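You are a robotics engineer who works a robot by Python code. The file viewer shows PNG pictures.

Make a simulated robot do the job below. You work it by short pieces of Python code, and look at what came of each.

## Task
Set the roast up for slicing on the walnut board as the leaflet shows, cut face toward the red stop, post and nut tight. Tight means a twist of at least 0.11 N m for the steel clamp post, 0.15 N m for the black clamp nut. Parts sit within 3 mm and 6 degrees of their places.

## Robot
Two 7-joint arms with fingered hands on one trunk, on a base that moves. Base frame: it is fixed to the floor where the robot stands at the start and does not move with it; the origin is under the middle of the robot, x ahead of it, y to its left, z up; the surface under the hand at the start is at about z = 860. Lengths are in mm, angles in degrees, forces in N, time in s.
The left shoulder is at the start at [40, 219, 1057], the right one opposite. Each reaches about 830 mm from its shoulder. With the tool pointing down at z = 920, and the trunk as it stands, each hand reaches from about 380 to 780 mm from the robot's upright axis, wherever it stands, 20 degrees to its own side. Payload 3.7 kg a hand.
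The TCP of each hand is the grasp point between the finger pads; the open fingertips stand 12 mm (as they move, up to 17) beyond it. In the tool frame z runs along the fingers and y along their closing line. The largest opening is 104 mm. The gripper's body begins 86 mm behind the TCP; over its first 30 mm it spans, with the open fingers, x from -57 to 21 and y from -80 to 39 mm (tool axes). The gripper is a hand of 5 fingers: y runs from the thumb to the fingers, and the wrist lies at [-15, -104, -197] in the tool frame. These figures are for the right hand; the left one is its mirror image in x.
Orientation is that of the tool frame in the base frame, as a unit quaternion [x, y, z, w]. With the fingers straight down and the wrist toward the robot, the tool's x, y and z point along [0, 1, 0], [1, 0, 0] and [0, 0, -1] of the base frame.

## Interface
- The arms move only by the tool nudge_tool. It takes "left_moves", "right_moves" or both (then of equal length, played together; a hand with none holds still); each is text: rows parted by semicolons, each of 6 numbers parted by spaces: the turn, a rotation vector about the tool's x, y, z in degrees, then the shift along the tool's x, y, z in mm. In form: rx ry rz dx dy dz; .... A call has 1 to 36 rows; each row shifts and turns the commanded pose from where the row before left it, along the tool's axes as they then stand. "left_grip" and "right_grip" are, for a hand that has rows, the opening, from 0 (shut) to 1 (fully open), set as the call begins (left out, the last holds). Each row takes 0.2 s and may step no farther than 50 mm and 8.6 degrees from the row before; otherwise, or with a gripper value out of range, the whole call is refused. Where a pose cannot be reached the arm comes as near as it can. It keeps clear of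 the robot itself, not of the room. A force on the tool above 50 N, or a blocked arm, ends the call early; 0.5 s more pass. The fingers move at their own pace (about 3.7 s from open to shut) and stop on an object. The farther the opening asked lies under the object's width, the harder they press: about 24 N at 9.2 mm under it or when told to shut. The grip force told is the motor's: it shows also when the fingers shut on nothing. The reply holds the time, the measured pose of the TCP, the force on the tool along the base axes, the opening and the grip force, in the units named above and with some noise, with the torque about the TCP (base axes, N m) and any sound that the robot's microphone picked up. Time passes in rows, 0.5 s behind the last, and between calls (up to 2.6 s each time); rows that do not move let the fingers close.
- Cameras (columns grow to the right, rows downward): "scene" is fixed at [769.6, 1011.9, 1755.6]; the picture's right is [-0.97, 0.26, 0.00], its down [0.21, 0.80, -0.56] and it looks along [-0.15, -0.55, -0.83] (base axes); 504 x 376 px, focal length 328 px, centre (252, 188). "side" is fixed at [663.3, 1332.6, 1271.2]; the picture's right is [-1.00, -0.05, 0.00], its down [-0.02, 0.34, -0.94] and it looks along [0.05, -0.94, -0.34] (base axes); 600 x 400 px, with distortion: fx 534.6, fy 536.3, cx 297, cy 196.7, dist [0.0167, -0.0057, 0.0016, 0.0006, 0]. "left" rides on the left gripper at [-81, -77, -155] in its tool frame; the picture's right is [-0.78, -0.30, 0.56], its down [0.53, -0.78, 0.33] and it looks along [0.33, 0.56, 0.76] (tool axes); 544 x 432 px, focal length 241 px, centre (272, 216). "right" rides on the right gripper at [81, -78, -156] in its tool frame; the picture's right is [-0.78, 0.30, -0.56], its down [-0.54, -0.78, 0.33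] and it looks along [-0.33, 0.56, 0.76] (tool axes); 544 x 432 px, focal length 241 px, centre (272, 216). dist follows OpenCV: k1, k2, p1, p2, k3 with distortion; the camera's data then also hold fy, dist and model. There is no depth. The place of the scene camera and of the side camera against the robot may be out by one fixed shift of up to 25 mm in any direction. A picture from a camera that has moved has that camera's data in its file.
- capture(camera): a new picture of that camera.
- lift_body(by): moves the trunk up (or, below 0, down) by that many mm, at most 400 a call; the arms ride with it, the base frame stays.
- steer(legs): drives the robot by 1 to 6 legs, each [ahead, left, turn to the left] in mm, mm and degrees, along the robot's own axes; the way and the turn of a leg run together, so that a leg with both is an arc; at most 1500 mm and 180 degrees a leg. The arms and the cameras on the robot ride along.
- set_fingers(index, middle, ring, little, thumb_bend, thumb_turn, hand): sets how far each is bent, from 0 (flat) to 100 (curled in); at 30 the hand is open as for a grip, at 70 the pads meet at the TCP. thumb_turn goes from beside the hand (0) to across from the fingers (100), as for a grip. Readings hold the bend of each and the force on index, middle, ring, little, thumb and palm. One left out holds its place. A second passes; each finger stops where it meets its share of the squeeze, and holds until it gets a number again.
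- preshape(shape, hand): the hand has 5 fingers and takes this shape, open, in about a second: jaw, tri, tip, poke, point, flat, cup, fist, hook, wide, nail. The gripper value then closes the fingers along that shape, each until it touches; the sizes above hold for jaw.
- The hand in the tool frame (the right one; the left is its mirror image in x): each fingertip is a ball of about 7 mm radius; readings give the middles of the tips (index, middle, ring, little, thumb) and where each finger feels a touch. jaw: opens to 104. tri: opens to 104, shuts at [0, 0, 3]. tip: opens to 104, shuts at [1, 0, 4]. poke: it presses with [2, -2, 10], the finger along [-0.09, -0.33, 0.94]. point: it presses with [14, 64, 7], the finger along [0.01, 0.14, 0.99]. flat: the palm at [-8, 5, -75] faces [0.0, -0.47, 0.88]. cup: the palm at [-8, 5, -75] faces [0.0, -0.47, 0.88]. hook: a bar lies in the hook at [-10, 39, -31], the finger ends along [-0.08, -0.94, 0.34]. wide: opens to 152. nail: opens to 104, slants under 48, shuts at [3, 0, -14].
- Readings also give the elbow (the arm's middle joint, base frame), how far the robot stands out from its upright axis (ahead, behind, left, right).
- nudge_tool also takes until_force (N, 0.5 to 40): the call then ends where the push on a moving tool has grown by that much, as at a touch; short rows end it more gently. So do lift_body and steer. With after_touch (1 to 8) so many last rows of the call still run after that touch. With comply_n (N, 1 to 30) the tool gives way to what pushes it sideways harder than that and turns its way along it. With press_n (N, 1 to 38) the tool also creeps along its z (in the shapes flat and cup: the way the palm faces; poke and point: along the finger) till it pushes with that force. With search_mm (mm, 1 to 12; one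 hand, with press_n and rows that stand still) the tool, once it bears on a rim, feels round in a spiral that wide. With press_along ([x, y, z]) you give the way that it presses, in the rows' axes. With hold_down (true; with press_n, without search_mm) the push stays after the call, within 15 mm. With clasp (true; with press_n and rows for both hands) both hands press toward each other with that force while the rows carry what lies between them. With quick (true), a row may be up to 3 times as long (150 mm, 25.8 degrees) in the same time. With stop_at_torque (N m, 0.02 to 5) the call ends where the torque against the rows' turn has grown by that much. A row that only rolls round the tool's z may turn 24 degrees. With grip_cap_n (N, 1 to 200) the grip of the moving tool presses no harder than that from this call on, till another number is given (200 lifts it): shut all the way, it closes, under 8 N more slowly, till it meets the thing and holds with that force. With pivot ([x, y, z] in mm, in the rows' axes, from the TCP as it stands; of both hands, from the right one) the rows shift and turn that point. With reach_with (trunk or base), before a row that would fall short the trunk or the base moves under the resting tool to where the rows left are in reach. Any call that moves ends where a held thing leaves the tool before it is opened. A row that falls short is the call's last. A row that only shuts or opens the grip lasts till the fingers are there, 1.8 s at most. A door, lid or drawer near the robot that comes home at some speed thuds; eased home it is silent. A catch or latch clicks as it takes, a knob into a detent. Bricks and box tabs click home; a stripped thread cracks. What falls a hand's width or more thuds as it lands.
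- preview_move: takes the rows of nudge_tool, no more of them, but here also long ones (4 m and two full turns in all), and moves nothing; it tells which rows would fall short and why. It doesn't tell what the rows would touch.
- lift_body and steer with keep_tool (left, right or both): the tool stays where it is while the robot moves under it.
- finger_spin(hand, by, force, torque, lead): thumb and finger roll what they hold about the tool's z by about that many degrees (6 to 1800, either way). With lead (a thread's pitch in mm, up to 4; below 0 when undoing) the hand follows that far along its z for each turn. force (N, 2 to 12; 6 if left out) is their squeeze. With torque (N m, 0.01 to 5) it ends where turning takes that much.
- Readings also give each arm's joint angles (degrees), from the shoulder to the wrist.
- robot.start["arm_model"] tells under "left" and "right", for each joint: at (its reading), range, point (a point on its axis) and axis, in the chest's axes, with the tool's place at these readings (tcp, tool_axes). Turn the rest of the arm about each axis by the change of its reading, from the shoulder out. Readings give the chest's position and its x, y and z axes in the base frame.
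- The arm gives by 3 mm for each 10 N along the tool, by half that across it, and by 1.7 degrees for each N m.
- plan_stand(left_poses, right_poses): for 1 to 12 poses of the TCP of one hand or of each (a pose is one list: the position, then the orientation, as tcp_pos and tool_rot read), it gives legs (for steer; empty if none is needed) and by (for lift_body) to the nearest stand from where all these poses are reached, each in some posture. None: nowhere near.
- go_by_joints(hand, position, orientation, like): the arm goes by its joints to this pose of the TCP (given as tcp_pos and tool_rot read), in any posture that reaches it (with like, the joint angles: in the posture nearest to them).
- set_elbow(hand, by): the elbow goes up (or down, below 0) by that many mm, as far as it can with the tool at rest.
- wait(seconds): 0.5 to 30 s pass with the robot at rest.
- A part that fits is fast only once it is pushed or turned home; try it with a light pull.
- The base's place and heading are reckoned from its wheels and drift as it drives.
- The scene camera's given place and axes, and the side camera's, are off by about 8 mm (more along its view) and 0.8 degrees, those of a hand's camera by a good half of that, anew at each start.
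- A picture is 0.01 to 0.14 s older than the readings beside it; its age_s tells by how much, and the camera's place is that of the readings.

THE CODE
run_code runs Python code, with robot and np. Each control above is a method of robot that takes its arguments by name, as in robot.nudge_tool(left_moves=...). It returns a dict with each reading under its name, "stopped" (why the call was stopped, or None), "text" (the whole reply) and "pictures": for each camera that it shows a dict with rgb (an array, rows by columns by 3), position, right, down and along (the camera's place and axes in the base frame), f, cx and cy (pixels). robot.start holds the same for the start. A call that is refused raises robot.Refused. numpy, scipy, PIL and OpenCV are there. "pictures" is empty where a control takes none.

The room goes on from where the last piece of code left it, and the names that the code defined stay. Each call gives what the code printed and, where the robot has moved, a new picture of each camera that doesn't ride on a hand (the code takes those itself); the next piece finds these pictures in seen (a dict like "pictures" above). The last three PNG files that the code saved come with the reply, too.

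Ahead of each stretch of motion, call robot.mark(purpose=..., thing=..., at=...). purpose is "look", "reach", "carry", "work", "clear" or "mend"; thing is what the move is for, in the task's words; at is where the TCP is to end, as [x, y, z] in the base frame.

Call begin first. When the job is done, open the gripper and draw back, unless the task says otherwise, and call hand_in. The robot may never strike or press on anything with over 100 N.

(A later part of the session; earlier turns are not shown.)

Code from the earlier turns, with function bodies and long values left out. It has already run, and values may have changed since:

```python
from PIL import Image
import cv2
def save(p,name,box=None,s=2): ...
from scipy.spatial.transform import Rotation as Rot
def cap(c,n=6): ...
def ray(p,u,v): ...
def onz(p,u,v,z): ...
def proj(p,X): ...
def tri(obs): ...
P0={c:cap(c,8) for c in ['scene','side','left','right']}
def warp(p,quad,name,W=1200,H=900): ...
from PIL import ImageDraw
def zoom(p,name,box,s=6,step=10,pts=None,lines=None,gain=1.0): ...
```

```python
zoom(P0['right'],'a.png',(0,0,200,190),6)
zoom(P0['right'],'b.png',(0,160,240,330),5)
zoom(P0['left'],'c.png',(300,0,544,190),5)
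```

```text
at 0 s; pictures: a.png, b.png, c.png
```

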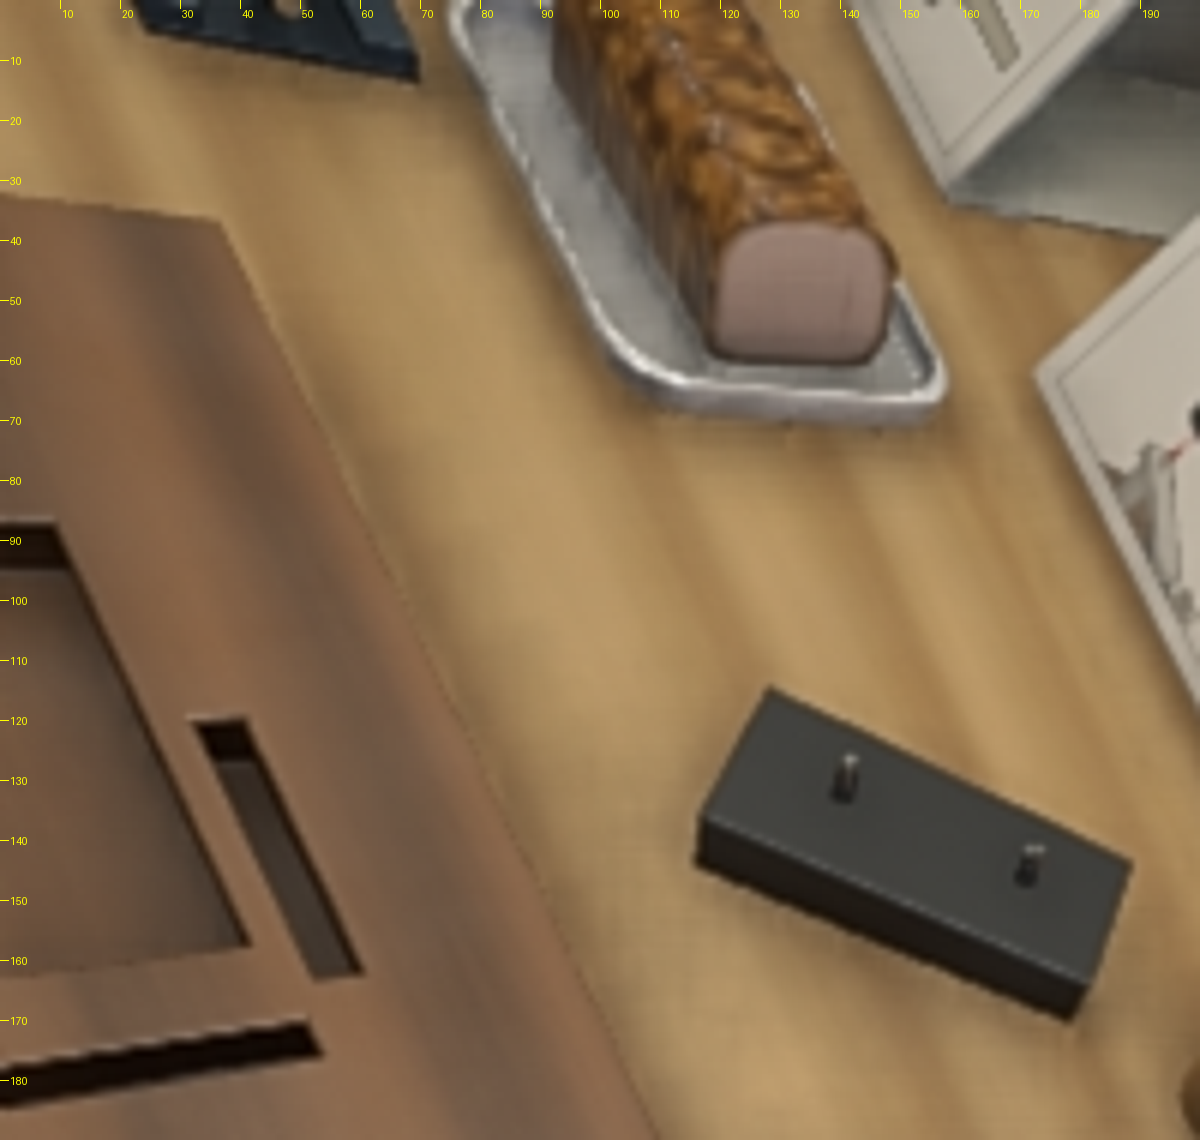

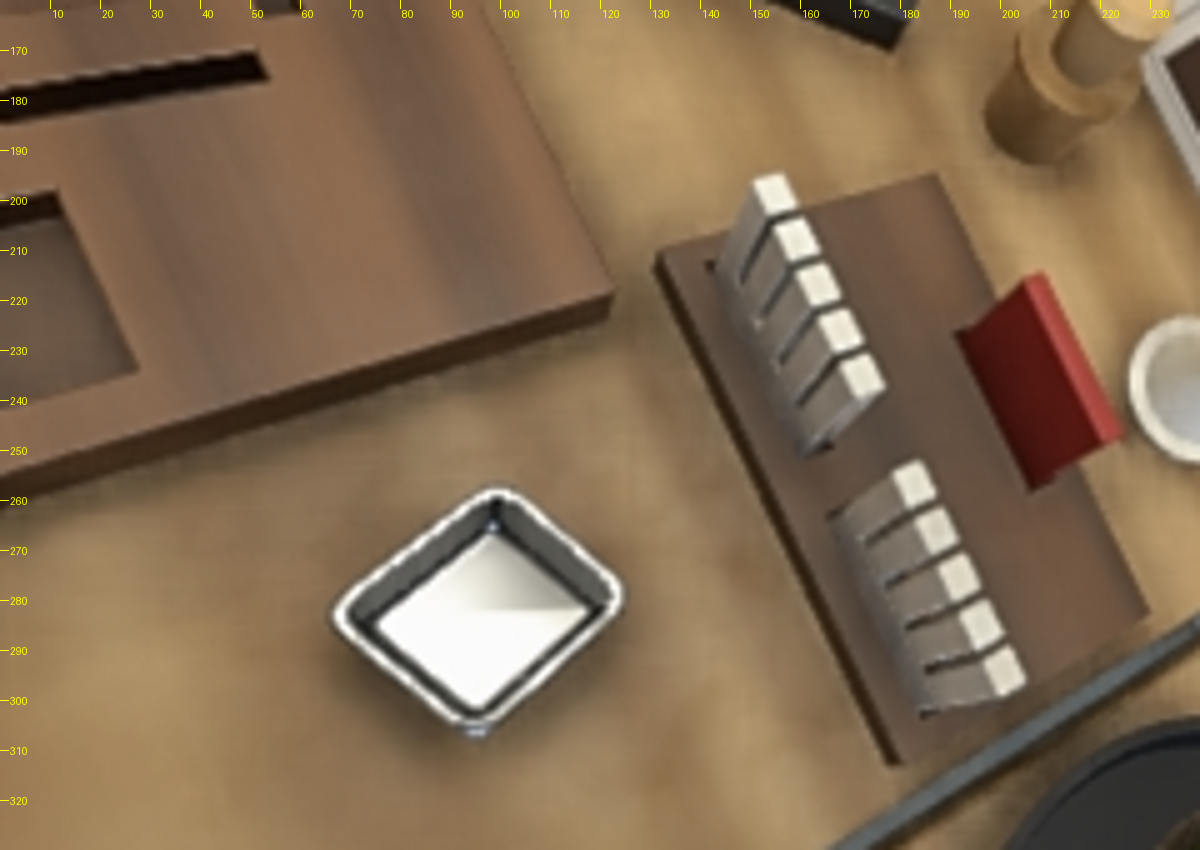

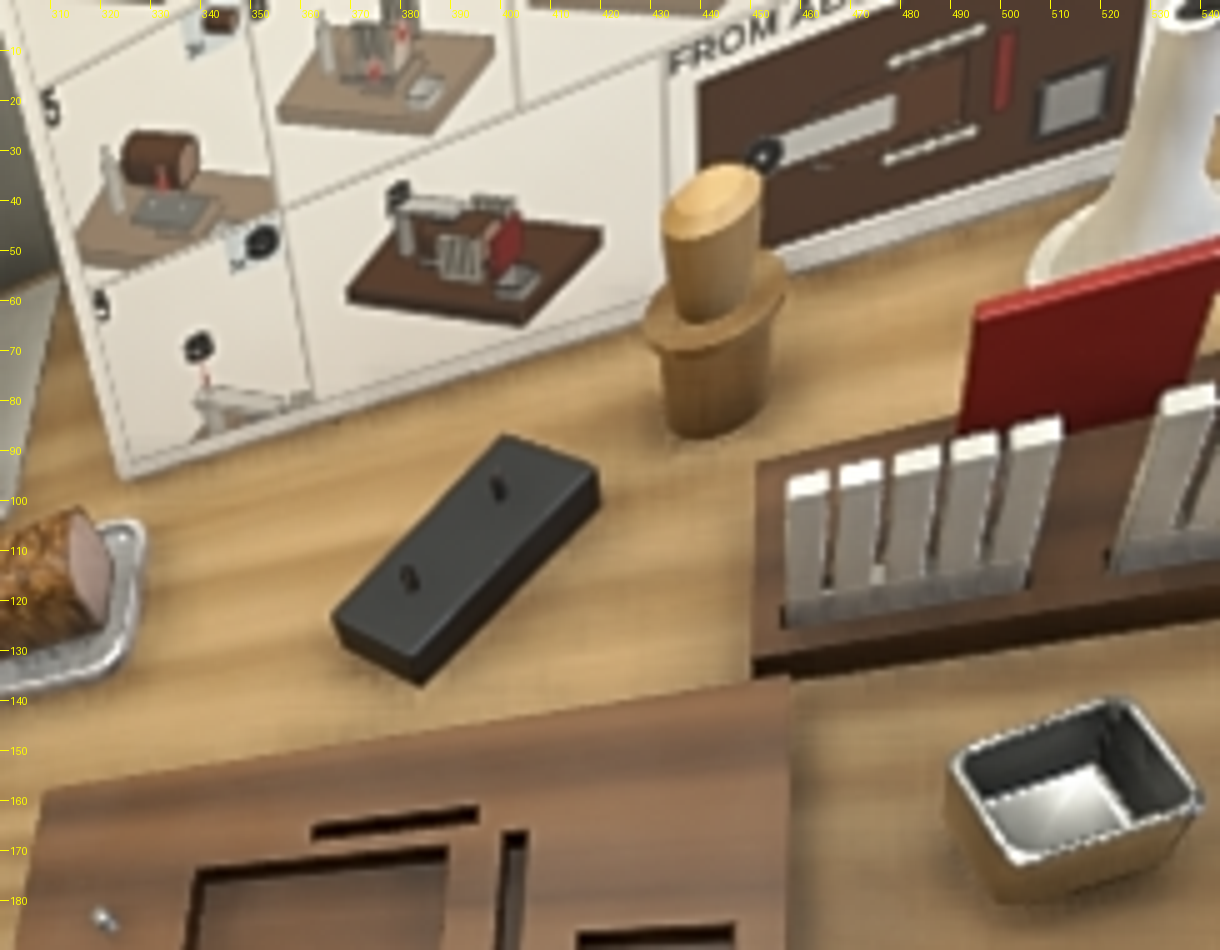

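```python
from scipy.optimize import least_squares
OBS=[] # (picture key, point name, u, v)
PIC={c+'0':P0[c] for c in P0}
for k in PIC: PIC[k]['cam']=k[:-1]
def add(k,box,s,d):
    for n,(u,v) in d.items(): OBS.append((k,n,box[0]+u/s,box[1]+v/s))
add('left0',(280,110),6,dict(B_FL=(172,289),B_FR=(1068,149),B_NR=(1061,659),B_NL=(106,643),b_NR=(1061,688),b_NL=(135,665),
 P_FL=(355,382),P_FR=(659,352),P_NR=(649,494),P_NL=(336,506),F_FL=(494,330),F_FR=(696,305),F_NR=(694,328),F_NL=(492,350),
 N_FL=(471,519),N_FR=(678,510),N_NR=(676,537),N_NL=(469,545),S_FL=(722,338),S_FR=(755,335),S_NR=(743,496),S_NL=(710,497),
 C_FL=(812,458),C_FR=(1003,446),C_NR=(1001,604),C_NL=(804,604),stud=(240,438)))
add('scene0',(190,80),8,dict(B_FL=(229,866),B_NL=(596,987),B_NR=(817,462),b_FL=(235,899),b_NL=(595,1014),P_FL=(432,742),P_FR=(519,567),P_NR=(626,596),P_NL=(546,777),
 C_FR=(678,448),C_NR=(776,472),C_FL=(647,517),stud=(453,810),k_a=(202,598),k_b=(106,440),k_c=(199,404),k_d=(295,557),horn=(241,36),r_FL=(277,343),r_NL=(449,390),t_NR=(950,279)))
add('side0',(275,140),6,dict(B_FL=(80,521),B_NL=(511,654),B_NR=(964,377),B_FR=(582,285),b_FL=(82,596),b_NL=(510,740),b_NR=(961,443),P_FL=(383,477),P_FR=(546,391),P_NR=(676,426),
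 C_FL=(729,380),C_FR=(785,348),C_NR=(903,374),C_NL=(850,404),stud=(383,495),k_a=(152,373),k_d=(285,365),k_b=(102,283),k_c=(228,275),kb_d=(286,424),r_FL=(331,262),t_NR=(1187,345)))
add('right0',(0,0),6,dict(B_FL=(219,221),P_FL=(56,520),P_FR=(252,945),F_NL=(191,720),F_FL=(245,718),F_FR=(365,973),F_NR=(313,981),S_FL=(307,1019),S_FR=(325,1055),
 k_a=(769,686),k_b=(1133,863),k_c=(1087,985),k_d=(700,816),kb_d=(695,864),kb_c=(1071,1023),L_BL=(1034,374)))
add('right0',(0,160),5,dict(B_FR=(614,289),b_FR=(608,319),C_FL=(57,189),C_FR=(140,371),r_FL=(936,173),r_NL=(660,252)))
add('left0',(300,0),5,dict(k_a=(332,616),k_b=(504,434),k_c=(597,468),k_d=(414,654),kb_d=(421,687),kb_c=(600,503),r_FL=(757,463),r_NL=(751,659),L_BL=(125,480)))
add('right0',(160,0),4,dict(horn=(414,896),L_TR=(1004,654)))
add('side0',(145,55),6,dict(L_TR=(823,74),L_TL=(59,169)))
add('scene0',(80,0),4,dict(L_TR=(352,117),L_TL=(58,415),L_BL=(320,697)))
add('side0',(160,120),4,dict(horn=(704,75),posttop=(315,421),barhole=(596,609),bar_FL=(408,686),bar_NL=(455,711),bar_NR=(641,607),bar_FR=(598,589),wing=(434,564)))
add('scene0',(70,160),5,dict(posttop=(667,320),barhole=(864,344),bar_FL=(774,474),bar_NL=(811,491),bar_NR=(893,328),bar_FR=(856,315),wing=(737,315),nut=(403,876),sq=(364,712),g_NL=(629,815),g_FL=(499,757),gtop=(527,551)))
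add('side0',(0,80),4,dict(nut=(251,1089),sq=(328,951),g_NL=(620,1127),g_FL=(475,1036),gtop=(611,370)))
add('left0',(180,80),7,dict(posttop=(436,600),wing=(661,702),bar_FR=(666,858),bar_NR=(652,924),sq=(247,599)))
def corr(p,c):
    # c: rotvec(deg, camera axes), shift (camera axes)
    Rm=np.stack([p['right'],p['down'],p['along']],1)
    U,_,Vt=np.linalg.svd(Rm);Rm=U@Vt
    R2=Rm@Rot.from_rotvec(np.radians(c[:3])).as_matrix()
    q=dict(p);q['position']=p['position']+Rm@c[3:6];q['right'],q['down'],q['along']=R2.T
    return q
CAMS=['left','right','scene','side']
def BA():
    names=sorted({o[1] for o in OBS})
    flat=[n for n in names if n[:2] in('B_','P_','F_','N_','S_','C_')]
    tab=[n for n in names if n[:2] in('b_','kb','t_')]
    names=[n for n in names if n in flat or n in tab or sum(o[1]==n for o in OBS)>1]
    X0=[]
    for n in names:
        ob=[(PIC[k],u,v) for k,m,u,v in OBS if m==n]
        X0.append(tri(ob)[0] if len(ob)>1 else onz(*ob[0],880))
    x0=np.r_[np.zeros(24),884,860,np.ravel(X0)]
    def f(x):
        cs={c:x[6*i:6*i+6] for i,c in enumerate(CAMS)}
        pc={k:corr(p,cs[p['cam']]) for k,p in PIC.items()}
        X=dict(zip(names,x[26:].reshape(-1,3)))
        r=[(proj(pc[k],X[n])-[u,v])/0.4 for k,n,u,v in OBS if n in X]
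        r=list(np.ravel(r))
        for c in CAMS:
            r+=list(cs[c]/(np.array([.3]*3+[3]*3) if c in('left','right') else np.array([.6]*3+[15]*3)))
        r+=[(X[n][2]-x[24])/0.1 for n in flat]+[(X[n][2]-x[25])/0.1 for n in tab]
        return np.array(r)
    s=least_squares(f,x0)
    return {c:s.x[6*i:6*i+6] for i,c in enumerate(CAMS)},dict(zip(names,s.x[26:].reshape(-1,3))),s
np.set_printoptions(precision=2,suppress=True,linewidth=150)
CS,X,s=BA()
print(CS,s.x[24:26],np.sqrt(np.mean(s.fun**2)))
for n in X: print(n,X[n])
```

```text
{'left': array([ 0.32, -0.52,  0.35,  2.  ,  0.33, -1.16]), 'right': array([-0.29,  0.21, -0.36, -0.15, -2.43,  0.08]), 'scene': array([ 0.3 , -0.26, -0.38,  5.77,  4.34, -1.63]), 'side': array([ 0.41,  0.35, -0.03,  5.2 ,  7.89, -1.11])} [880.49 853.28] 0.6334454632907726
B_FL [718.31 405.92 880.47]
B_FR [543.19 161.77 880.51]
B_NL [589.41 498.77 880.48]
B_NR [414.51 255.31 880.47]
C_FL [500.93 267.59 880.5 ]
C_FR [473.76 229.01 880.48]
C_NL [462.09 295.16 880.53]
C_NR [435.49 256.65 880.49]
F_FL [607.4  316.26 880.49]
F_FR [569.48 263.17 880.49]
F_NL [600.17 321.47 880.49]
F_NR [562.1  268.33 880.49]
L_BL [897.65 281.77 854.8 ]
L_TL [1018.14  190.   1115.63]
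L_TR [ 769.7  -145.38 1117.68]
N_FL [547.47 359.48 880.49]
N_FR [509.84 306.38 880.49]
N_NL [539.33 364.82 880.49]
N_NR [502.22 311.75 880.49]
P_FL [623.51 366.23 880.51]
P_FR [562.61 280.83 880.48]
P_NL [582.04 395.74 880.49]
P_NR [521.23 310.1  880.47]
S_FL [553.9  263.66 880.49]
S_FR [548.66 256.18 880.49]
S_NL [507.94 296.78 880.49]
S_NR [502.42 289.33 880.49]
b_FL [717.65 404.23 853.28]
b_FR [543.52 161.39 853.28]
b_NL [588.79 498.31 853.28]
b_NR [414.04 254.72 853.29]
bar_FL [743.86 630.93 867.89]
bar_FR [675.12 542.42 865.91]
bar_NL [725.03 645.78 866.43]
bar_NR [656.32 557.63 865.61]
barhole [675.1  562.01 866.31]
g_FL [918.94 746.17 857.69]
g_NL [856.86 792.44 858.72]
gtop [ 859.32  731.74 1080.76]
horn [621.36 -12.79 952.32]
k_a [701.76 255.72 874.98]
k_b [725.8  155.54 875.9 ]
k_c [678.01 144.59 876.45]
k_d [654.7  243.29 875.06]
kb_c [679.49 143.83 853.27]
kb_d [654.17 243.54 853.27]
nut [968.78 795.26 870.61]
posttop [786.35 559.66 943.97]
r_FL [636.46 107.83 870.57]
r_NL [563.97 160.37 869.61]
sq [984.71 706.14 862.5 ]
stud [624.23 411.39 892.81]
t_NR [303.34 134.28 853.26]
wing [744.98 520.46 863.92]
at 0 s; pictures: none, as the robot has not moved
```

```python
PC={k:corr(p,CS[p['cam']]) for k,p in PIC.items()}
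TL,TR,BL=X['L_TL'],X['L_TR'],X['L_BL']
def plane_view(p,O,ex,ey,W,H,s,name=None,gain=1):
    xs,ys=np.meshgrid((np.arange(int(W*s))+.5)/s,(np.arange(int(H*s))+.5)/s)
    Q=O+xs[...,None]*ex+ys[...,None]*ey
    uv=proj(p,Q)-0.5
    o=cv2.remap(p['rgb'].astype(np.float32),uv[...,0].astype(np.float32),uv[...,1].astype(np.float32),cv2.INTER_CUBIC)
    im=Image.fromarray(np.clip(o*gain,0,255).astype(np.uint8))
    if name: im.save(name)
    return im
ex=(TR-TL);W=np.linalg.norm(ex);ex/=W;ey=BL-TL;H=np.linalg.norm(ey);ey/=H
print(W,H,ex@ey)
plane_view(PC['right0'],TL,ex,ey,W,H,3.2,'a.png')
plane_view(PC['left0'],TL+ey*200+ex*120,ex,ey,W-120,H-200,4.5,'b.png')
plane_view(PC['side0'],TL,ex,ey,W,H,3.2,'c.png')
Bc=np.mean([X[n] for n in ['B_FL','B_FR','B_NL','B_NR']],0)
dv=X['B_FL']-X['B_FR']+X['B_NL']-X['B_NR'];th=np.degrees(np.arctan2(dv[1],dv[0]))-90
print(Bc,th)
def Rz(a): return Rot.from_euler('z',a,degrees=True).as_matrix()
for n in X: print(n,Rz(th).T@(X[n]-Bc))
```

```text
417.381647775313 301.6172246935069 -0.010936833430530426
[566.36 330.44 880.48] -35.67072270802406
B_FL [ 79.43 149.93  -0.01]
B_FR [  79.54 -150.53    0.02]
B_NL [-79.43 150.19  -0.  ]
B_NR [ -79.54 -149.58   -0.01]
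C_FL [-16.5  -89.21   0.02]
C_FR [ -16.07 -136.4    -0.01]
C_NL [-64.13 -89.47   0.04]
C_NR [ -63.28 -136.26    0.  ]
F_FL [41.62 12.41  0.  ]
F_FR [ 41.76 -52.83   0.01]
F_NL [32.71 12.42  0.01]
F_NR [ 32.77 -52.94   0.01]
L_BL [297.52 153.64 -25.68]
L_TL [448.92 149.35 235.15]
L_TR [ 442.66 -267.98  237.2 ]
N_FL [-32.28  12.58   0.01]
N_FR [-31.88 -52.51   0.01]
N_NL [-42.    12.16   0.01]
N_NR [-41.2  -52.58   0.01]
P_FL [25.56 62.4   0.03]
P_FR [ 25.89 -42.49  -0.  ]
P_NL [-25.33  62.19   0.01]
P_NR [-24.8  -42.84  -0.01]
S_FL [ 28.82 -61.52   0.  ]
S_FR [ 28.93 -70.65   0.01]
S_NL [-27.83 -61.42   0.01]
S_NR [-27.97 -70.68   0.01]
b_FL [ 79.88 148.17 -27.2 ]
b_FR [  80.03 -150.66  -27.21]
b_NL [-79.66 149.45 -27.2 ]
b_NR [ -79.58 -150.33  -27.19]
bar_FL [-31.02 347.61 -12.59]
bar_FR [-35.25 235.63 -14.57]
bar_NL [-54.98 348.7  -14.05]
bar_NR [-59.39 237.02 -14.87]
barhole [-46.69 251.53 -14.17]
g_FL [ 44.02 543.33 -22.79]
g_NL [-33.4  544.72 -21.77]
gtop [  3.99 496.84 200.28]
horn [ 244.83 -246.76   71.84]
k_a [153.58  18.25  -5.5 ]
k_b [231.52 -49.12  -4.58]
k_c [199.08 -85.87  -4.03]
k_d [122.6  -19.28  -5.42]
kb_c [200.73 -85.63 -27.21]
kb_d [122.01 -19.39 -27.22]
nut [ 55.88 612.27  -9.88]
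posttop [ 45.06 314.49  63.49]
r_FL [ 186.76 -139.96   -9.91]
r_NL [  97.24 -139.56  -10.88]
sq [120.79 549.16 -17.98]
stud [-0.19 99.5  12.33]
t_NR [ -99.28 -312.73  -27.22]
wing [ 34.31 258.53 -16.56]
at 0 s; pictures: a.png, b.png, c.png
```

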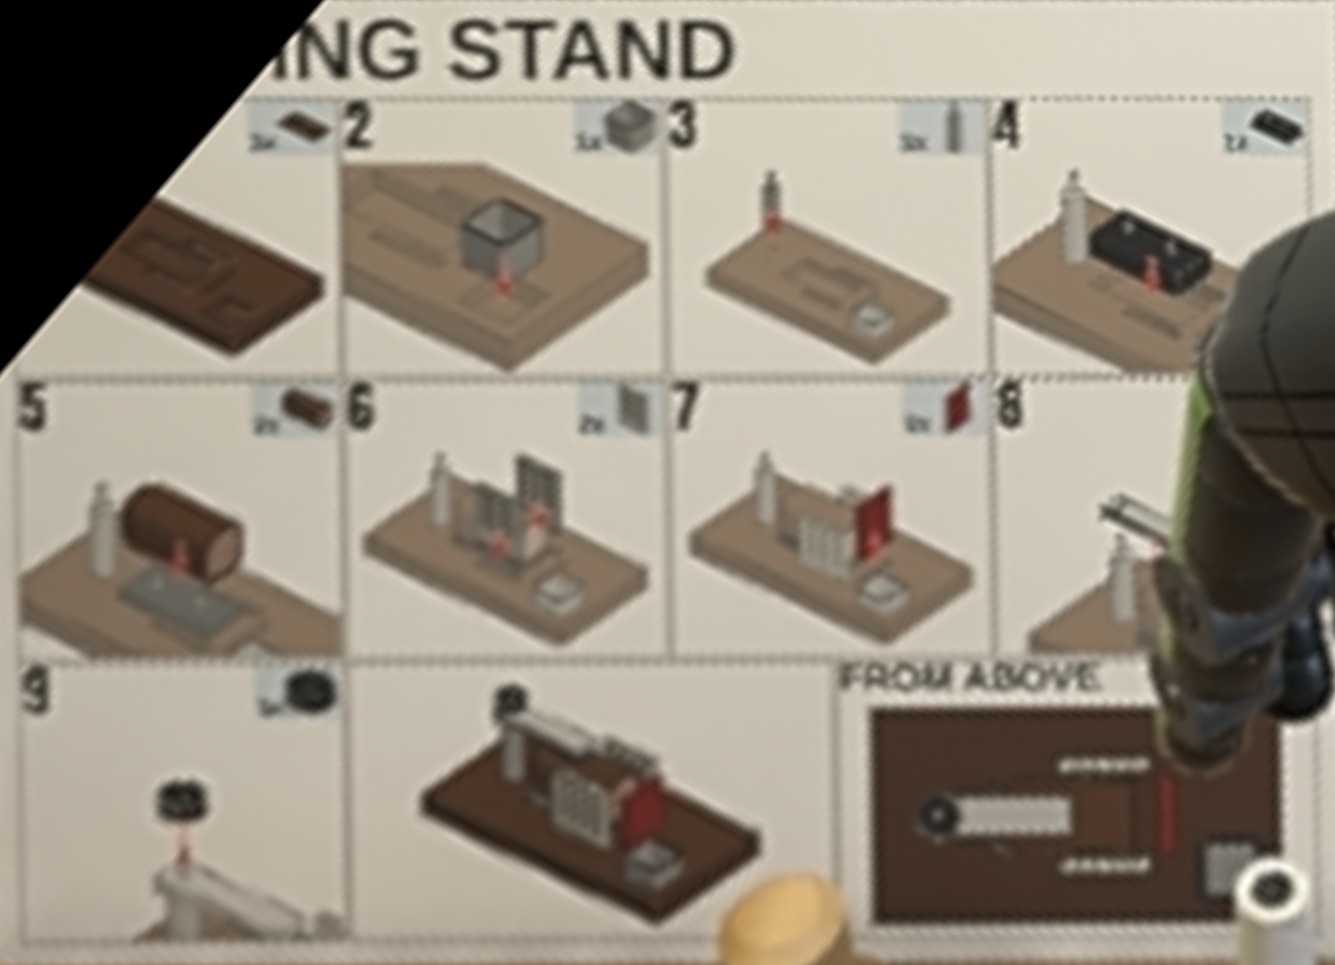

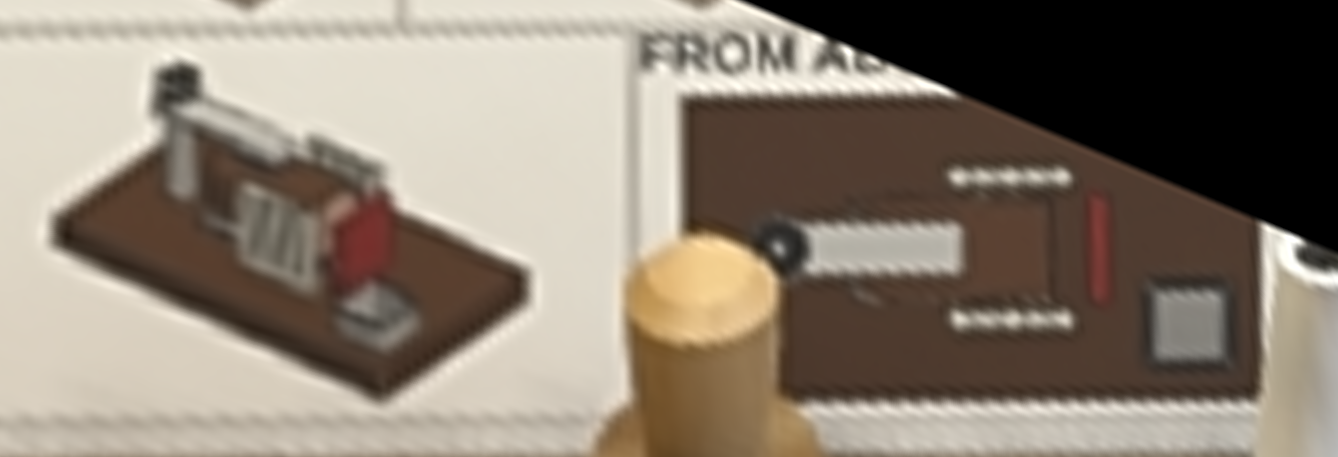

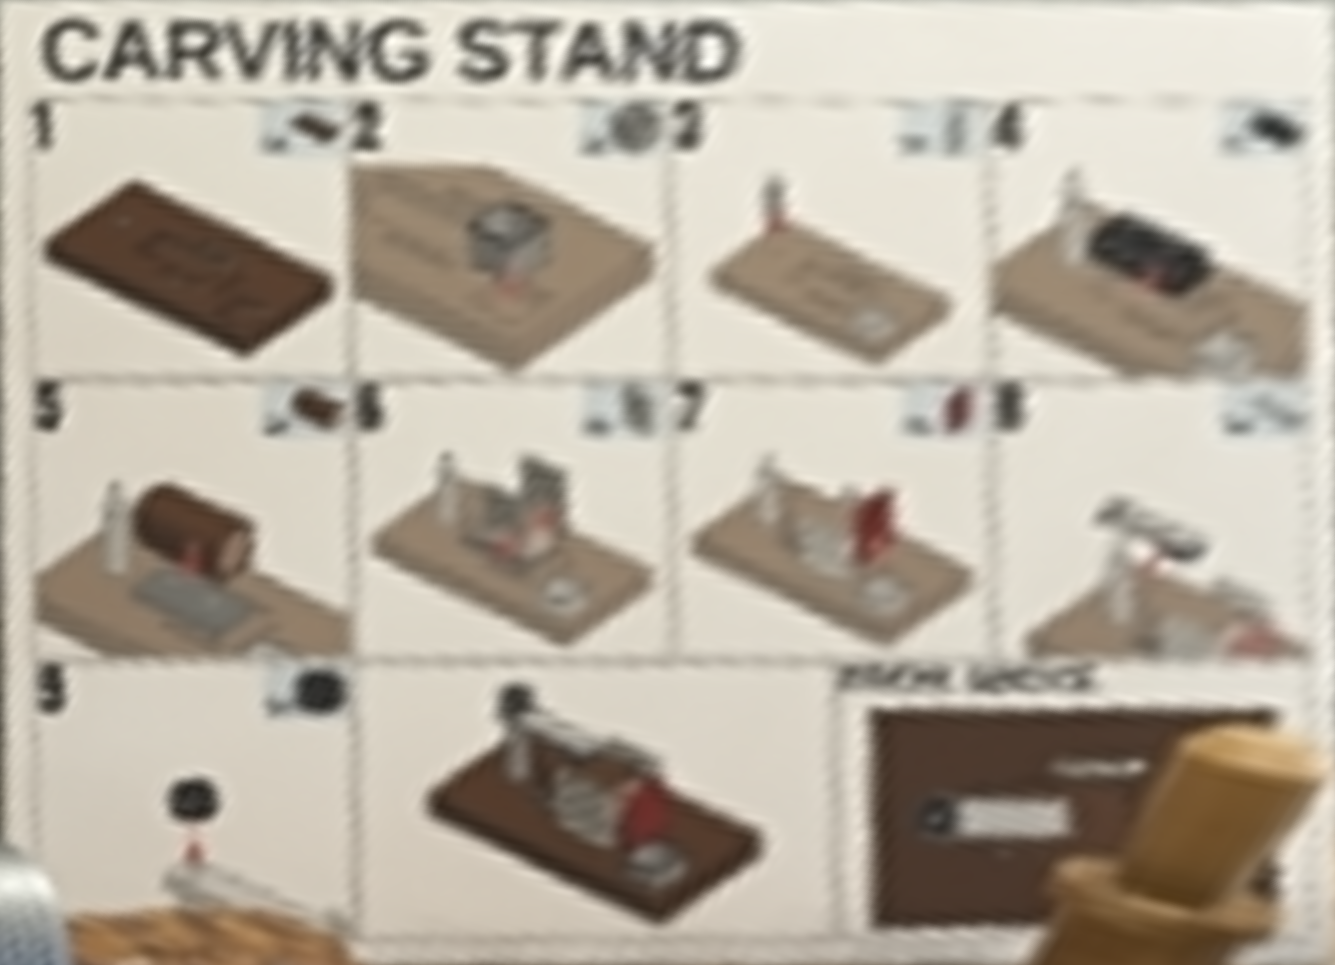

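```python
def tb(P_): return Rz(th).T@(np.array(P_)-Bc)
def fb(p_): return Rz(th)@np.array(p_,float)+Bc
def px(box,s,u,v): return box[0]+u/s,box[1]+v/s
R0,L0,SC,SD=PC['right0'],PC['left0'],PC['scene0'],PC['side0']
for r_,l_ in [((499,481),(944,762)),((630,594),(1121,692)),((476,740),(1206,805)),((327,614),(1020,873)),
   ((751,180),(788,498)),((783,172),(787,480)),((886,388),(1060,417)),((857,402),(1061,436)),((1025,275),(975,320)),((1042,270),(976,304)),((891,470),(1164,415))]:
    x,e=tri([(R0,*px((0,160),5,*r_)),(L0,*px((300,0),5,*l_))]);print(x,tb(x),e)
def top(p,a0,a1,b0,b1,z,s=4,name=None,gain=1,step=20):
    # up = +a, right = -b
    O=fb([a1,b1,z]);im=plane_view(p,O,Rz(th)@[0,-1,0],Rz(th)@[-1,0,0],b1-b0,a1-a0,s,gain=gain)
    d=ImageDraw.Draw(im)
    for b in range(int(np.ceil(b0/step)*step),int(b1),step):
        x=(b1-b)*s;d.line([x,0,x,8],fill=(255,255,0));d.text((x+2,8),str(b),fill=(255,255,0))
    for a in range(int(np.ceil(a0/step)*step),int(a1),step):
        y=(a1-a)*s;d.line([0,y,8,y],fill=(255,255,0));d.text((10,y-5),str(a),fill=(255,255,0))
        for b in range(int(np.ceil(b0/step)*step),int(b1),step):
            d.point([((b1-b)*s,y)],fill=(0,255,255))
    if name: im.save(name)
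    return im
top(SC,-120,330,-330,700,-27,1.4,'a.png',step=50)
top(R0,-60,260,-320,60,-5,3,'b.png')
top(L0,-100,280,-250,350,0,2.2,'c.png')
```

```text
[484.88 154.2  882.6 ] [  36.58 -190.69    2.12] [array([ 0. , -0.1]), array([0.1, 0. ])]
[473.15 112.52 887.27] [  51.36 -231.39    6.79] [array([ 0. , -0.3]), array([0.3, 0.1])]
[430.87 122.74 884.72] [  11.05 -247.74    4.24] [array([ 0.1, -0.6]), array([0.7, 0.1])]
[442.04 165.07 881.41] [  -4.56 -206.84    0.93] [array([-0.1,  0.7]), array([-0.6, -0.2])]
[567.15 146.3  939.4 ] [ 108.03 -149.13   58.91] [array([ 0.1, -0.2]), array([0.2, 0.1])]
[574.53 141.46 937.82] [ 116.84 -148.76   57.34] [array([ 0. , -0.2]), array([0.1, 0.1])]
[536.22  89.5  938.88] [ 116.02 -213.31   58.4 ] [array([ 0. , -0.2]), array([0.2, 0.1])]
[529.4   94.1  939.83] [ 107.8  -213.56   59.34] [array([ 0.1, -0.7]), array([0.7, 0.2])]
[589.85  71.84 930.65] [ 169.88 -196.39   50.17] [array([-0. ,  0.1]), array([-0.1, -0. ])]
[593.94  68.42 931.66] [ 175.2  -196.77   51.18] [array([-0.,  0.]), array([-0., -0.])]
[517.34  77.66 939.9 ] [ 107.59 -233.94   59.42] [array([ 0. , -0.1]), array([0.1, 0. ])]
at 0 s; pictures: a.png, b.png, c.png
```

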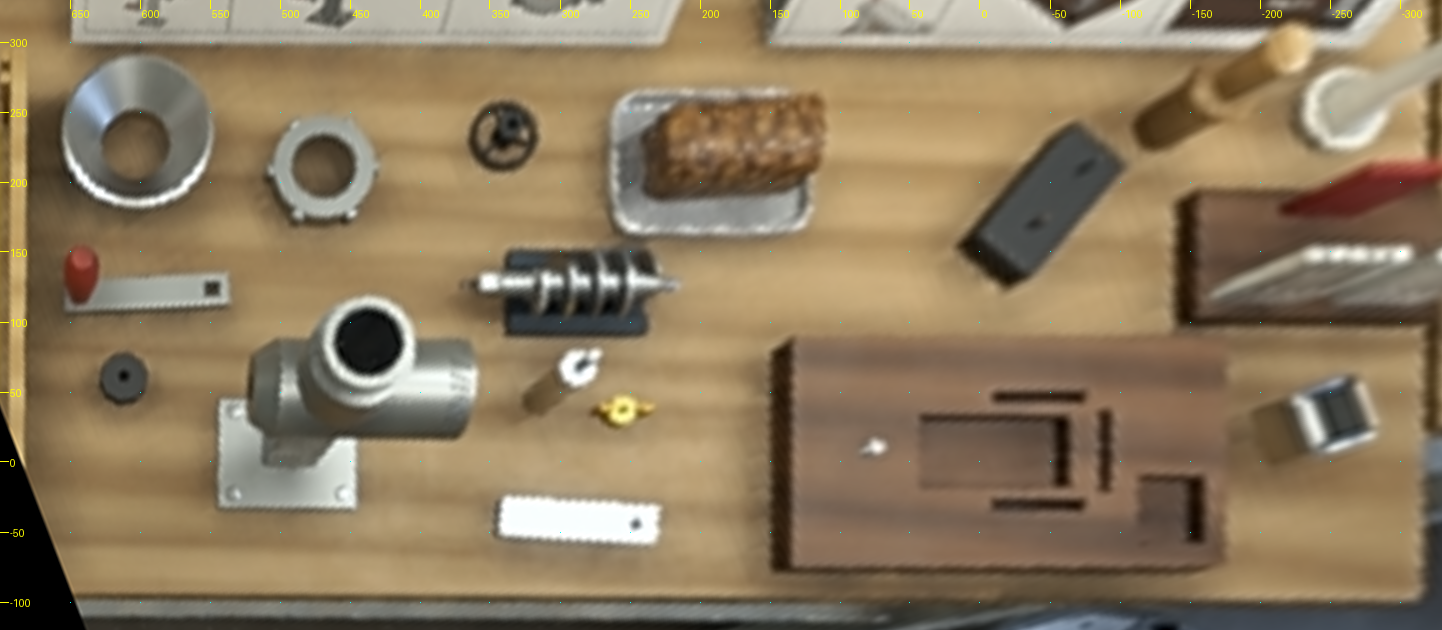

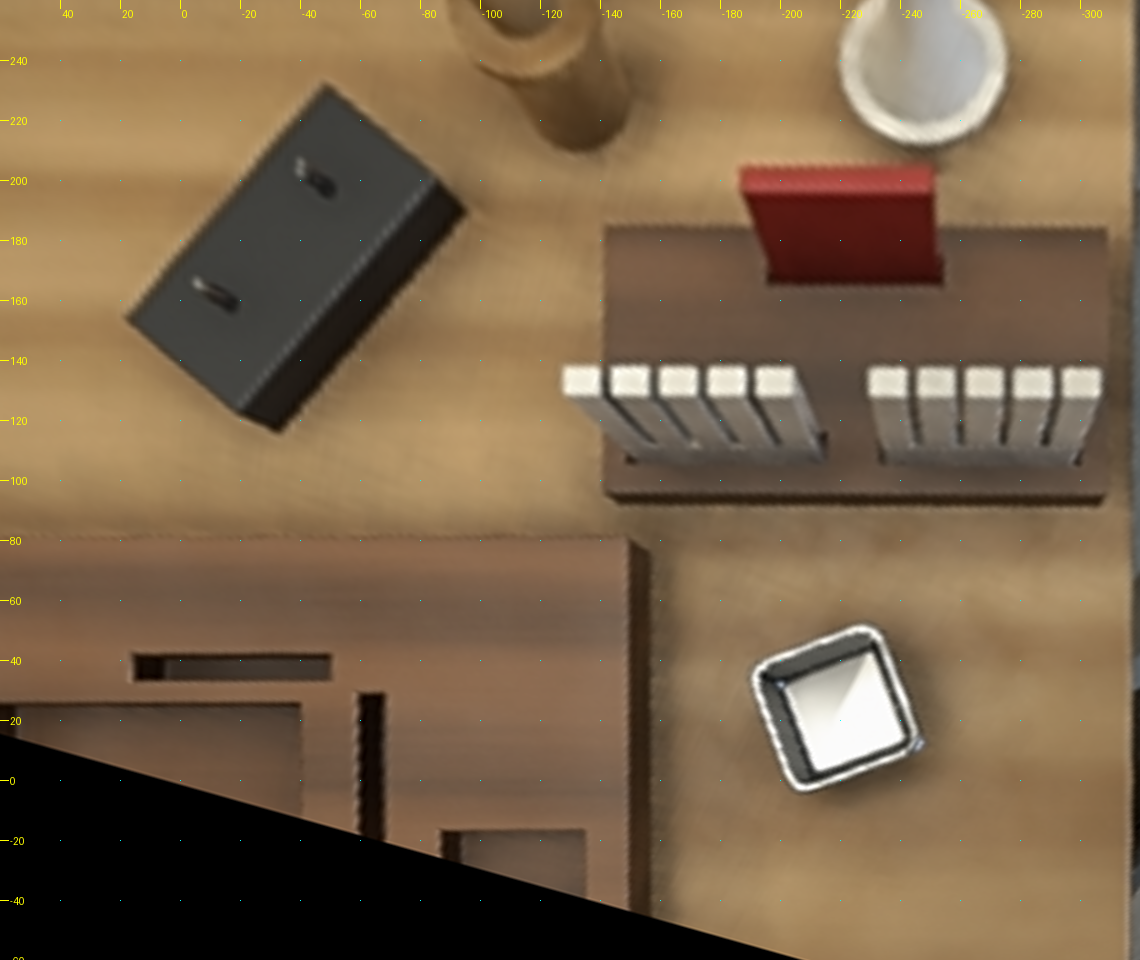

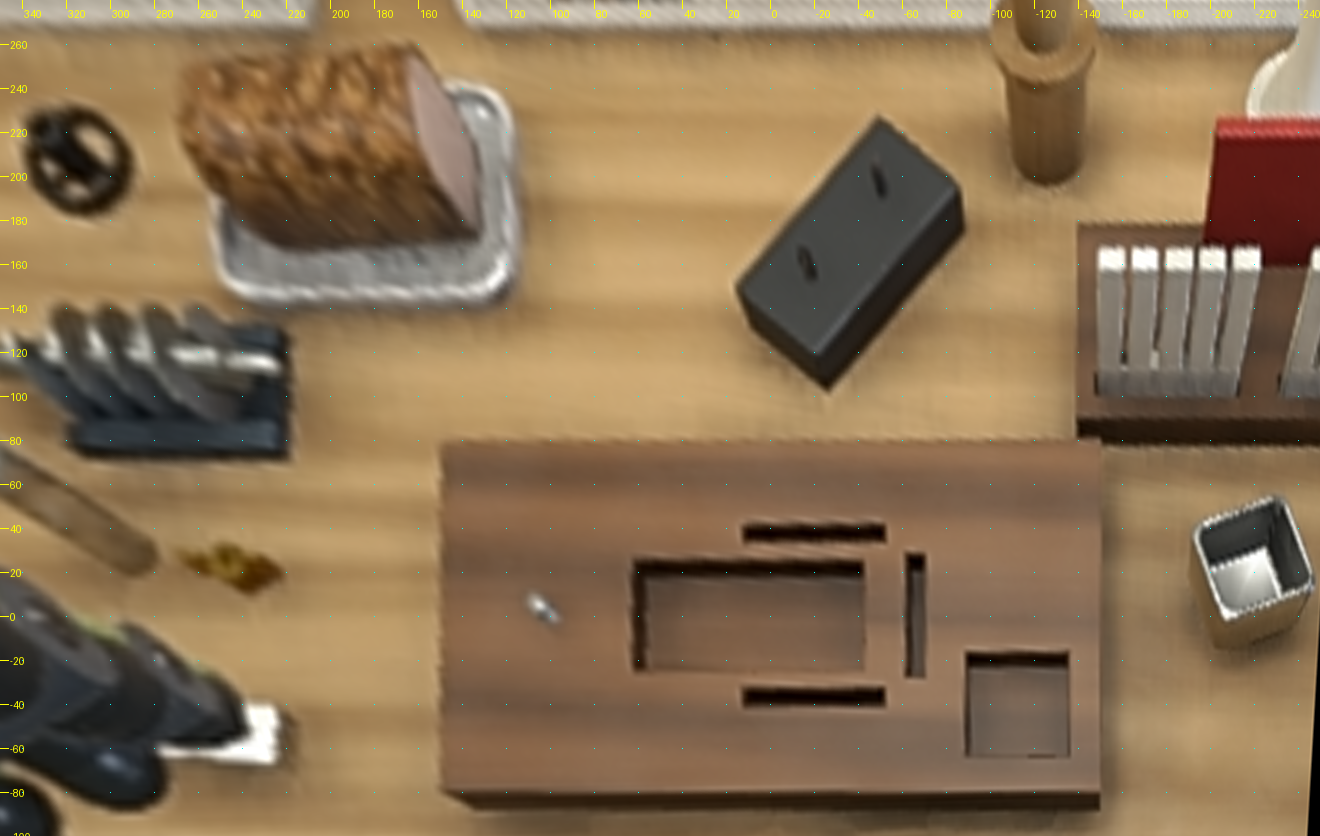

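```python
for i in range(4):
    r=robot.capture(camera='right');p=r['pictures']['right'];print(p['position'],np.array(p['along'])*100)
print(r['text'],r['taken'])
D0=np.array([[0,1,0],[1,0,0],[0,0,-1.]])
def RT(psi): return Rz(psi)@D0
def Q(Rm): return Rot.from_matrix(Rm).as_quat()
ST=dict(robot.start)
def cur(h): return np.array(ST[h+'_tcp_pos'],float),Rot.from_quat(ST[h+'_tool_rot']).as_matrix()
def yaw(Rm): return np.degrees(np.arctan2(Rm[1,1],Rm[0,1]))
def rows_from(p,Rm,poses):
    out=[]
    for p2,R2 in poses:
        rv=np.degrees(Rot.from_matrix(Rm.T@R2).as_rotvec());d=Rm.T@(np.array(p2)-p)
        out.append(np.r_[rv,d]);p,Rm=np.array(p2),R2
    return out
def txt(rows): return '; '.join(' '.join('%.3f'%x for x in r) for r in rows)
for h in ['left','right']:
    p,Rm=cur(h);c=P0[h]
    print(h,Rm.T@(c['position']-p),100*Rm.T@c['right'],100*Rm.T@c['down'],100*Rm.T@c['along'])
p,Rm=cur('right')
r=robot.preview_move(right_moves=txt(rows_from(p,Rm,[(fb([23.5,-219,80]),RT(th+21)),(fb([23.5,-219,7]),RT(th+21)),(fb([23.5,-219,60]),RT(th+21)),(fb([-40,-113,60]),RT(th)),(fb([-40,-113,20]),RT(th))])))
print(r)
def PL(abz,y): return list(fb(abz))+list(Q(RT(th+y)))
print(robot.plan_stand(left_poses=[PL([45,315,40],20),PL([0,100,70],0),PL([210,190,10],0),PL([0,10,40],0)],right_poses=[PL([23,-219,7],21),PL([-40,-113,20],0),PL([176,-34,0],50),PL([0,10,10],0),PL([112,-266,50],0),PL([172,-224,50],0),PL([0,-66,60],90)]))
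```

```text
[ 417.8  115.1 1259.7] [ 55.56 -33.53 -76.09]
[ 417.8  115.1 1259.7] [ 55.56 -33.53 -76.09]
[ 417.8  115.1 1259.7] [ 55.56 -33.53 -76.09]
[ 417.8  115.1 1259.7] [ 55.56 -33.53 -76.09]
taken 
left [ -82.74  -77.9  -156.97] [-77.45 -29.77  55.81] [ 53.61 -77.73  32.94] [33.58 55.43 76.16]
right [  81.    -77.65 -154.68] [-77.44  29.64 -55.89] [-53.69 -77.54  33.25] [-33.48  55.76  75.96]
{'stopped': None, 'text': 'right hand would fall short: row 4, 5 (row 4: joint 2 at its end (1 is at the shoulder); short by 73.0 mm and 12.0 degrees; no clear posture reaches the last pose from here; it does with the base 0.0 mm ahead and 100.0 to the left; it does with the tool turned by [30.0, 5.0, 0.0] degrees about the base axes; with reach_with the robot looks for a place from which the rows are in reach)\nright fingertips at the last pose, as now bent (base frame): [[518.0, 232.0, 899.0], [508.0, 218.0, 898.0], [499.0, 204.0, 902.0], [488.0, 193.0, 921.0], [419.0, 295.0, 900.0]]', 'right hand would fall short': 'row 4, 5 (row 4: joint 2 at its end (1 is at the shoulder); short by 73.0 mm and 12.0 degrees; no clear posture reaches the last pose from here; it does with the base 0.0 mm ahead and 100.0 to the left; it does with the tool turned by [30.0, 5.0, 0.0] degrees about the base axes; with reach_with the robot looks for a place from which the rows are in reach)', 'right fingertips at the last pose, as now bent (base frame)': [[518.0, 232.0, 899.0], [508.0, 218.0, 898.0], [499.0, 204.0, 902.0], [488.0, 193.0, 921.0], [419.0, 295.0, 900.0]], 'pictures': {}}
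{'stopped': None, 'text': 'legs: [[150.0, 375.0, 0.0], [0.0, 0.0, -30.0]]\nby: 0.0', 'legs': [[150.0, 375.0, 0.0], [0.0, 0.0, -30.0]], 'by': 0.0, 'pictures': {}}
at 0 s; pictures: scene, side
```

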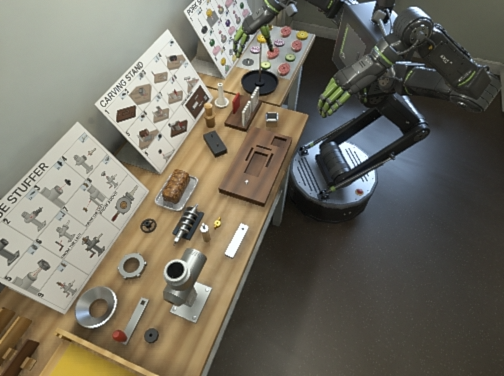

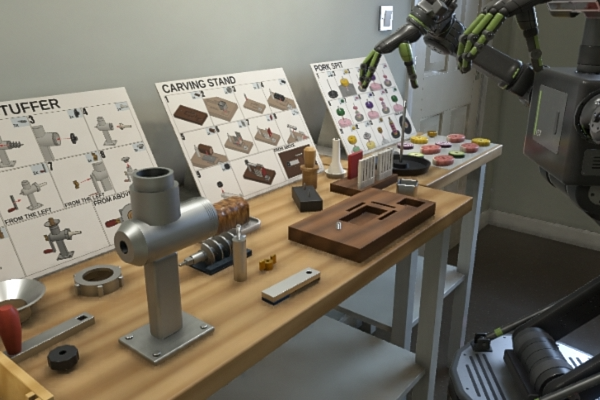

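```python
AM=robot.start['arm_model']
def fk(h,q):
    m=AM[h];Rm=np.eye(3);t=np.zeros(3);pts=[]
    for i in range(7):
        ax=np.array(m['axis'][i]);ax=ax/np.linalg.norm(ax);pt=np.array(m['point'][i])
        pts.append(Rm@pt+t)
        Ri=cv2.Rodrigues(ax*np.radians(q[i]-m['at'][i]))[0]
        t=Rm@(pt-Ri@pt)+t;Rm=Rm@Ri
    return Rm@np.array(m['tcp'])+t,Rm@np.array(m['tool_axes']).T,np.array(pts)
def ik(h,p,Rm,chest,Rc,q0):
    pl=Rc.T@(p-chest);Rl=Rc.T@Rm;rg=np.array(AM[h]['range'])
    q0=np.clip(q0,rg[:,0]+3.1,rg[:,1]-3.1)
    def f(q):
        a,b,_=fk(h,q);return np.r_[a-pl,200*cv2.Rodrigues(b.T@Rl)[0].ravel(),0.01*(q-q0)]
    s=least_squares(f,q0,bounds=(rg[:,0]+3,rg[:,1]-3),max_nfev=60)
    return s.x,np.linalg.norm(s.fun[:6]),(Rc@fk(h,s.x)[2].T).T+chest
tasks=[('right','cup',[23,-219,7],21),('right','cupP',[-40,-113,20],0),('right','plate',[176,-34,0],49),('right','plate',[176,-34,0],-131),('right','plateP',[0,10,10],0),
('right','comb',[112,-266,50],0),('right','combP',[37,-20,60],0),('right','combP',[-37,-20,60],0),('right','stop',[172,-224,50],0),('right','stopP',[0,-66,60],90),('right','postP',[0,100,70],30),
('left','post',[45,315,40],0),('left','postP',[0,100,70],0),('left','postP',[0,100,70],-30),('left','roast',[210,190,10],0),('left','roastP',[0,10,40],0),('left','bar',[-45,290,-10],0),('left','bar',[-45,290,-10],-180),('left','barP',[0,60,80],0),('left','barP',[0,60,80],-180)]
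for a,b in [(-470,0),(-470,60),(-430,20)]:
    ch=fb([a,b,0]);ch[2]=1056.6;print('stand',a,b,ch)
    for h,n,abz,y in tasks:
        q,e,pts=ik(h,fb(abz),RT(th+y),ch,Rz(th),np.array(AM[h]['at']))
        print('  ',h,n,y,np.round(q),round(e,1),'elbow',np.round(tb(pts[3])))
```

```text
stand -470 0 [ 184.54  604.51 1056.6 ]
   right cup 21 [  95.   62.  -90.  114. -108.   62. -144.] 0.0 elbow [-263. -491.  189.]
   right cupP 0 [  98.   42.  -90.  128. -119.   88.  -93.] 0.0 elbow [-184. -419.  213.]
   right plate 49 [  99.   20. -103.   71.  -90.   44. -169.] 34.5 elbow [-130. -314.  219.]
   right plate -131 [  93.  -19.  -92.    8. -104.  111.  -28.] 74.1 elbow [-139.  -97.  194.]
   right plateP 0 [  98.   17.  -93.  108. -120.   88.  -89.] 0.0 elbow [-125. -298.  217.]
   right comb 0 [  98.   52.  -88.   93. -110.   70. -136.] 0.0 elbow [-222. -459.  206.]
   right combP 0 [ 102.   22.  -90.  102. -114.   86.  -99.] 0.0 elbow [-136. -320.  240.]
   right combP 0 [ 106.   23.  -91.  117. -111.   91.  -86.] 0.0 elbow [-143. -328.  259.]
   right stop 0 [  96.   39.  -87.   77. -110.   69. -139.] 0.0 elbow [-172. -403.  206.]
   right stopP 90 [ 140.   27. -144.  121.  -91.    7. -169.] 94.4 elbow [-234. -354.  388.]
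   right postP 30 [ 101.   10.  -86.   95. -110.   75. -121.] 0.0 elbow [-121. -255.  238.]
   left post 0 [-36. 125.  30. 108.  85. -43.  50.] 0.0 elbow [-303.  469.  322.]
   left postP 0 [-58. 144.  70. 117.  76. -72.  84.] 0.0 elbow [-201.  388.  315.]
   left postP -30 [-42. 144.  48. 115.  94. -38.  45.] 0.0 elbow [-243.  391.  365.]
   left roast 0 [-63. 144.  50.  83.  82. -36.  56.] 49.4 elbow [-188.  391.  287.]
   left roastP 0 [-63. 144.  71. 121.  68. -62.  92.] 58.6 elbow [-190.  388.  294.]
   left bar 0 [-35. 112.  29. 130.  63. -53.  67.] 0.0 elbow [-344.  508.  271.]
   left bar -180 [-51. 144.  18.  79. 153. -91. 169.] 88.8 elbow [-216.  398.  326.]
   left barP 0 [-63. 144.  78. 117.  74. -74.  84.] 21.1 elbow [-190.  387.  296.]
   left barP -180 [-51. 144.  40.  89. 161. -78. 169.] 200.4 elbow [-217.  393.  333.]
stand -470 60 [ 219.52  653.26 1056.6 ]
   right cup 21 [  95.   69.  -90.  111. -102.   59. -155.] 0.0 elbow [-300. -451.  186.]
   right cupP 0 [  99.   54.  -91.  131. -118.   83. -102.] 0.0 elbow [-232. -408.  206.]
   right plate 49 [ 102.   28. -107.   77.  -90.   42. -169.] 43.3 elbow [-147. -294.  228.]
   right plate -131 [  94.  -15. -105.    8.  -93.  112.  -33.] 59.8 elbow [-130.  -61.  192.]
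   right plateP 0 [  97.   29.  -92.  115. -121.   87.  -92.] 0.0 elbow [-145. -296.  212.]
   right comb 0 [  98.   58.  -88.   90. -106.   68. -145.] 0.0 elbow [-247. -419.  201.]
   right combP 0 [ 102.   32.  -89.  108. -114.   84. -104.] 0.0 elbow [-158. -313.  235.]
   right combP 0 [ 103.   35.  -87.  123. -113.   92.  -93.] 0.0 elbow [-166. -327.  237.]
   right stop 0 [  96.   44.  -87.   75. -107.   67. -147.] 0.0 elbow [-192. -369.  203.]
   right stopP 90 [ 140.   36. -144.  124.  -97.   14. -169.] 107.3 elbow [-252. -341.  368.]
   right postP 30 [ 102.   20.  -87.  103. -108.   73. -123.] 0.0 elbow [-133. -253.  240.]
   left post 0 [-37. 136.  31. 111.  83. -41.  63.] 0.0 elbow [-276.  491.  353.]
   left postP 0 [-63. 144.  77. 118.  72. -70.  87.] 35.0 elbow [-190.  447.  295.]
   left postP -30 [-63. 144.  75. 113.  81. -56.  53.] 6.9 elbow [-190.  448.  295.]
   left roast 0 [-63. 144.  53.  89.  75. -36.  65.] 76.3 elbow [-189.  450.  288.]
   left roastP 0 [-63. 144.  71. 122.  66. -55.  95.] 100.8 elbow [-190.  448.  294.]
   left bar 0 [-44. 123.  39. 133.  60. -56.  82.] 0.0 elbow [-292.  537.  297.]
   left bar -180 [-50. 144.  20.  86. 158. -84. 169.] 114.3 elbow [-219.  458.  330.]
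   left barP 0 [-63. 144.  78. 119.  72. -66.  88.] 61.4 elbow [-190.  447.  296.]
   left barP -180 [-55. 144.  46.  92. 161. -70. 169.] 226.5 elbow [-206.  452.  318.]
stand -430 20 [ 228.69  597.44 1056.6 ]
   right cup 21 [  96.   69.  -92.  122. -107.   62. -143.] 0.0 elbow [-262. -491.  189.]
   right cupP 0 [  99.   47.  -90.  137. -118.   90.  -90.] 0.0 elbow [-164. -421.  212.]
   right plate 49 [  99.   27. -102.   80.  -90.   46. -169.] 22.1 elbow [-103. -328.  220.]
   right plate -131 [  97.  -20. -144.   11.  -50.  112.  -28.] 44.2 elbow [-96. -84. 199.]
   right plateP 0 [  98.   21.  -92.  118. -120.   92.  -83.] 0.0 elbow [ -91. -298.  218.]
   right comb 0 [  99.   60.  -89.  103. -109.   71. -134.] 0.0 elbow [-217. -466.  204.]
   right combP 0 [ 103.   27.  -88.  113. -114.   90.  -94.] 0.0 elbow [-105. -325.  240.]
   right combP 0 [ 104.   27.  -86.  127. -110.   97.  -82.] 0.0 elbow [-108. -326.  249.]
   right stop 0 [  98.   47.  -88.   88. -110.   70. -135.] 0.0 elbow [-161. -419.  207.]
   right stopP 90 [ 143.   32. -144.  128.  -91.   11. -169.] 88.6 elbow [-213. -358.  388.]
   right postP 30 [ 102.   14.  -85.  106. -110.   78. -114.] 0.0 elbow [ -85. -258.  242.]
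   left post 0 [-32. 121.  30. 118.  79. -48.  58.] 0.0 elbow [-284.  503.  315.]
   left postP 0 [-63. 144.  80. 124.  74. -81.  90.] 2.5 elbow [-150.  407.  296.]
   left postP -30 [-41. 144.  51. 123.  88. -41.  57.] 0.0 elbow [-207.  410.  370.]
   left roast 0 [-63. 144.  53.  89.  78. -42.  61.] 32.9 elbow [-149.  410.  288.]
   left roastP 0 [-63. 144.  74. 127.  68. -64.  97.] 66.9 elbow [-150.  408.  294.]
   left bar 0 [-32. 109.  28. 139.  60. -59.  73.] 0.0 elbow [-317.  534.  263.]
   left bar -180 [-44. 144.  11.  92. 157. -84. 169.] 94.8 elbow [-197.  420.  351.]
   left barP 0 [-63. 144.  81. 124.  74. -77.  91.] 28.7 elbow [-151.  407.  297.]
   left barP -180 [-49. 144.  39.  96. 161. -75. 169.] 205.8 elbow [-183.  413.  341.]
at 0 s; pictures: none, as the robot has not moved
```

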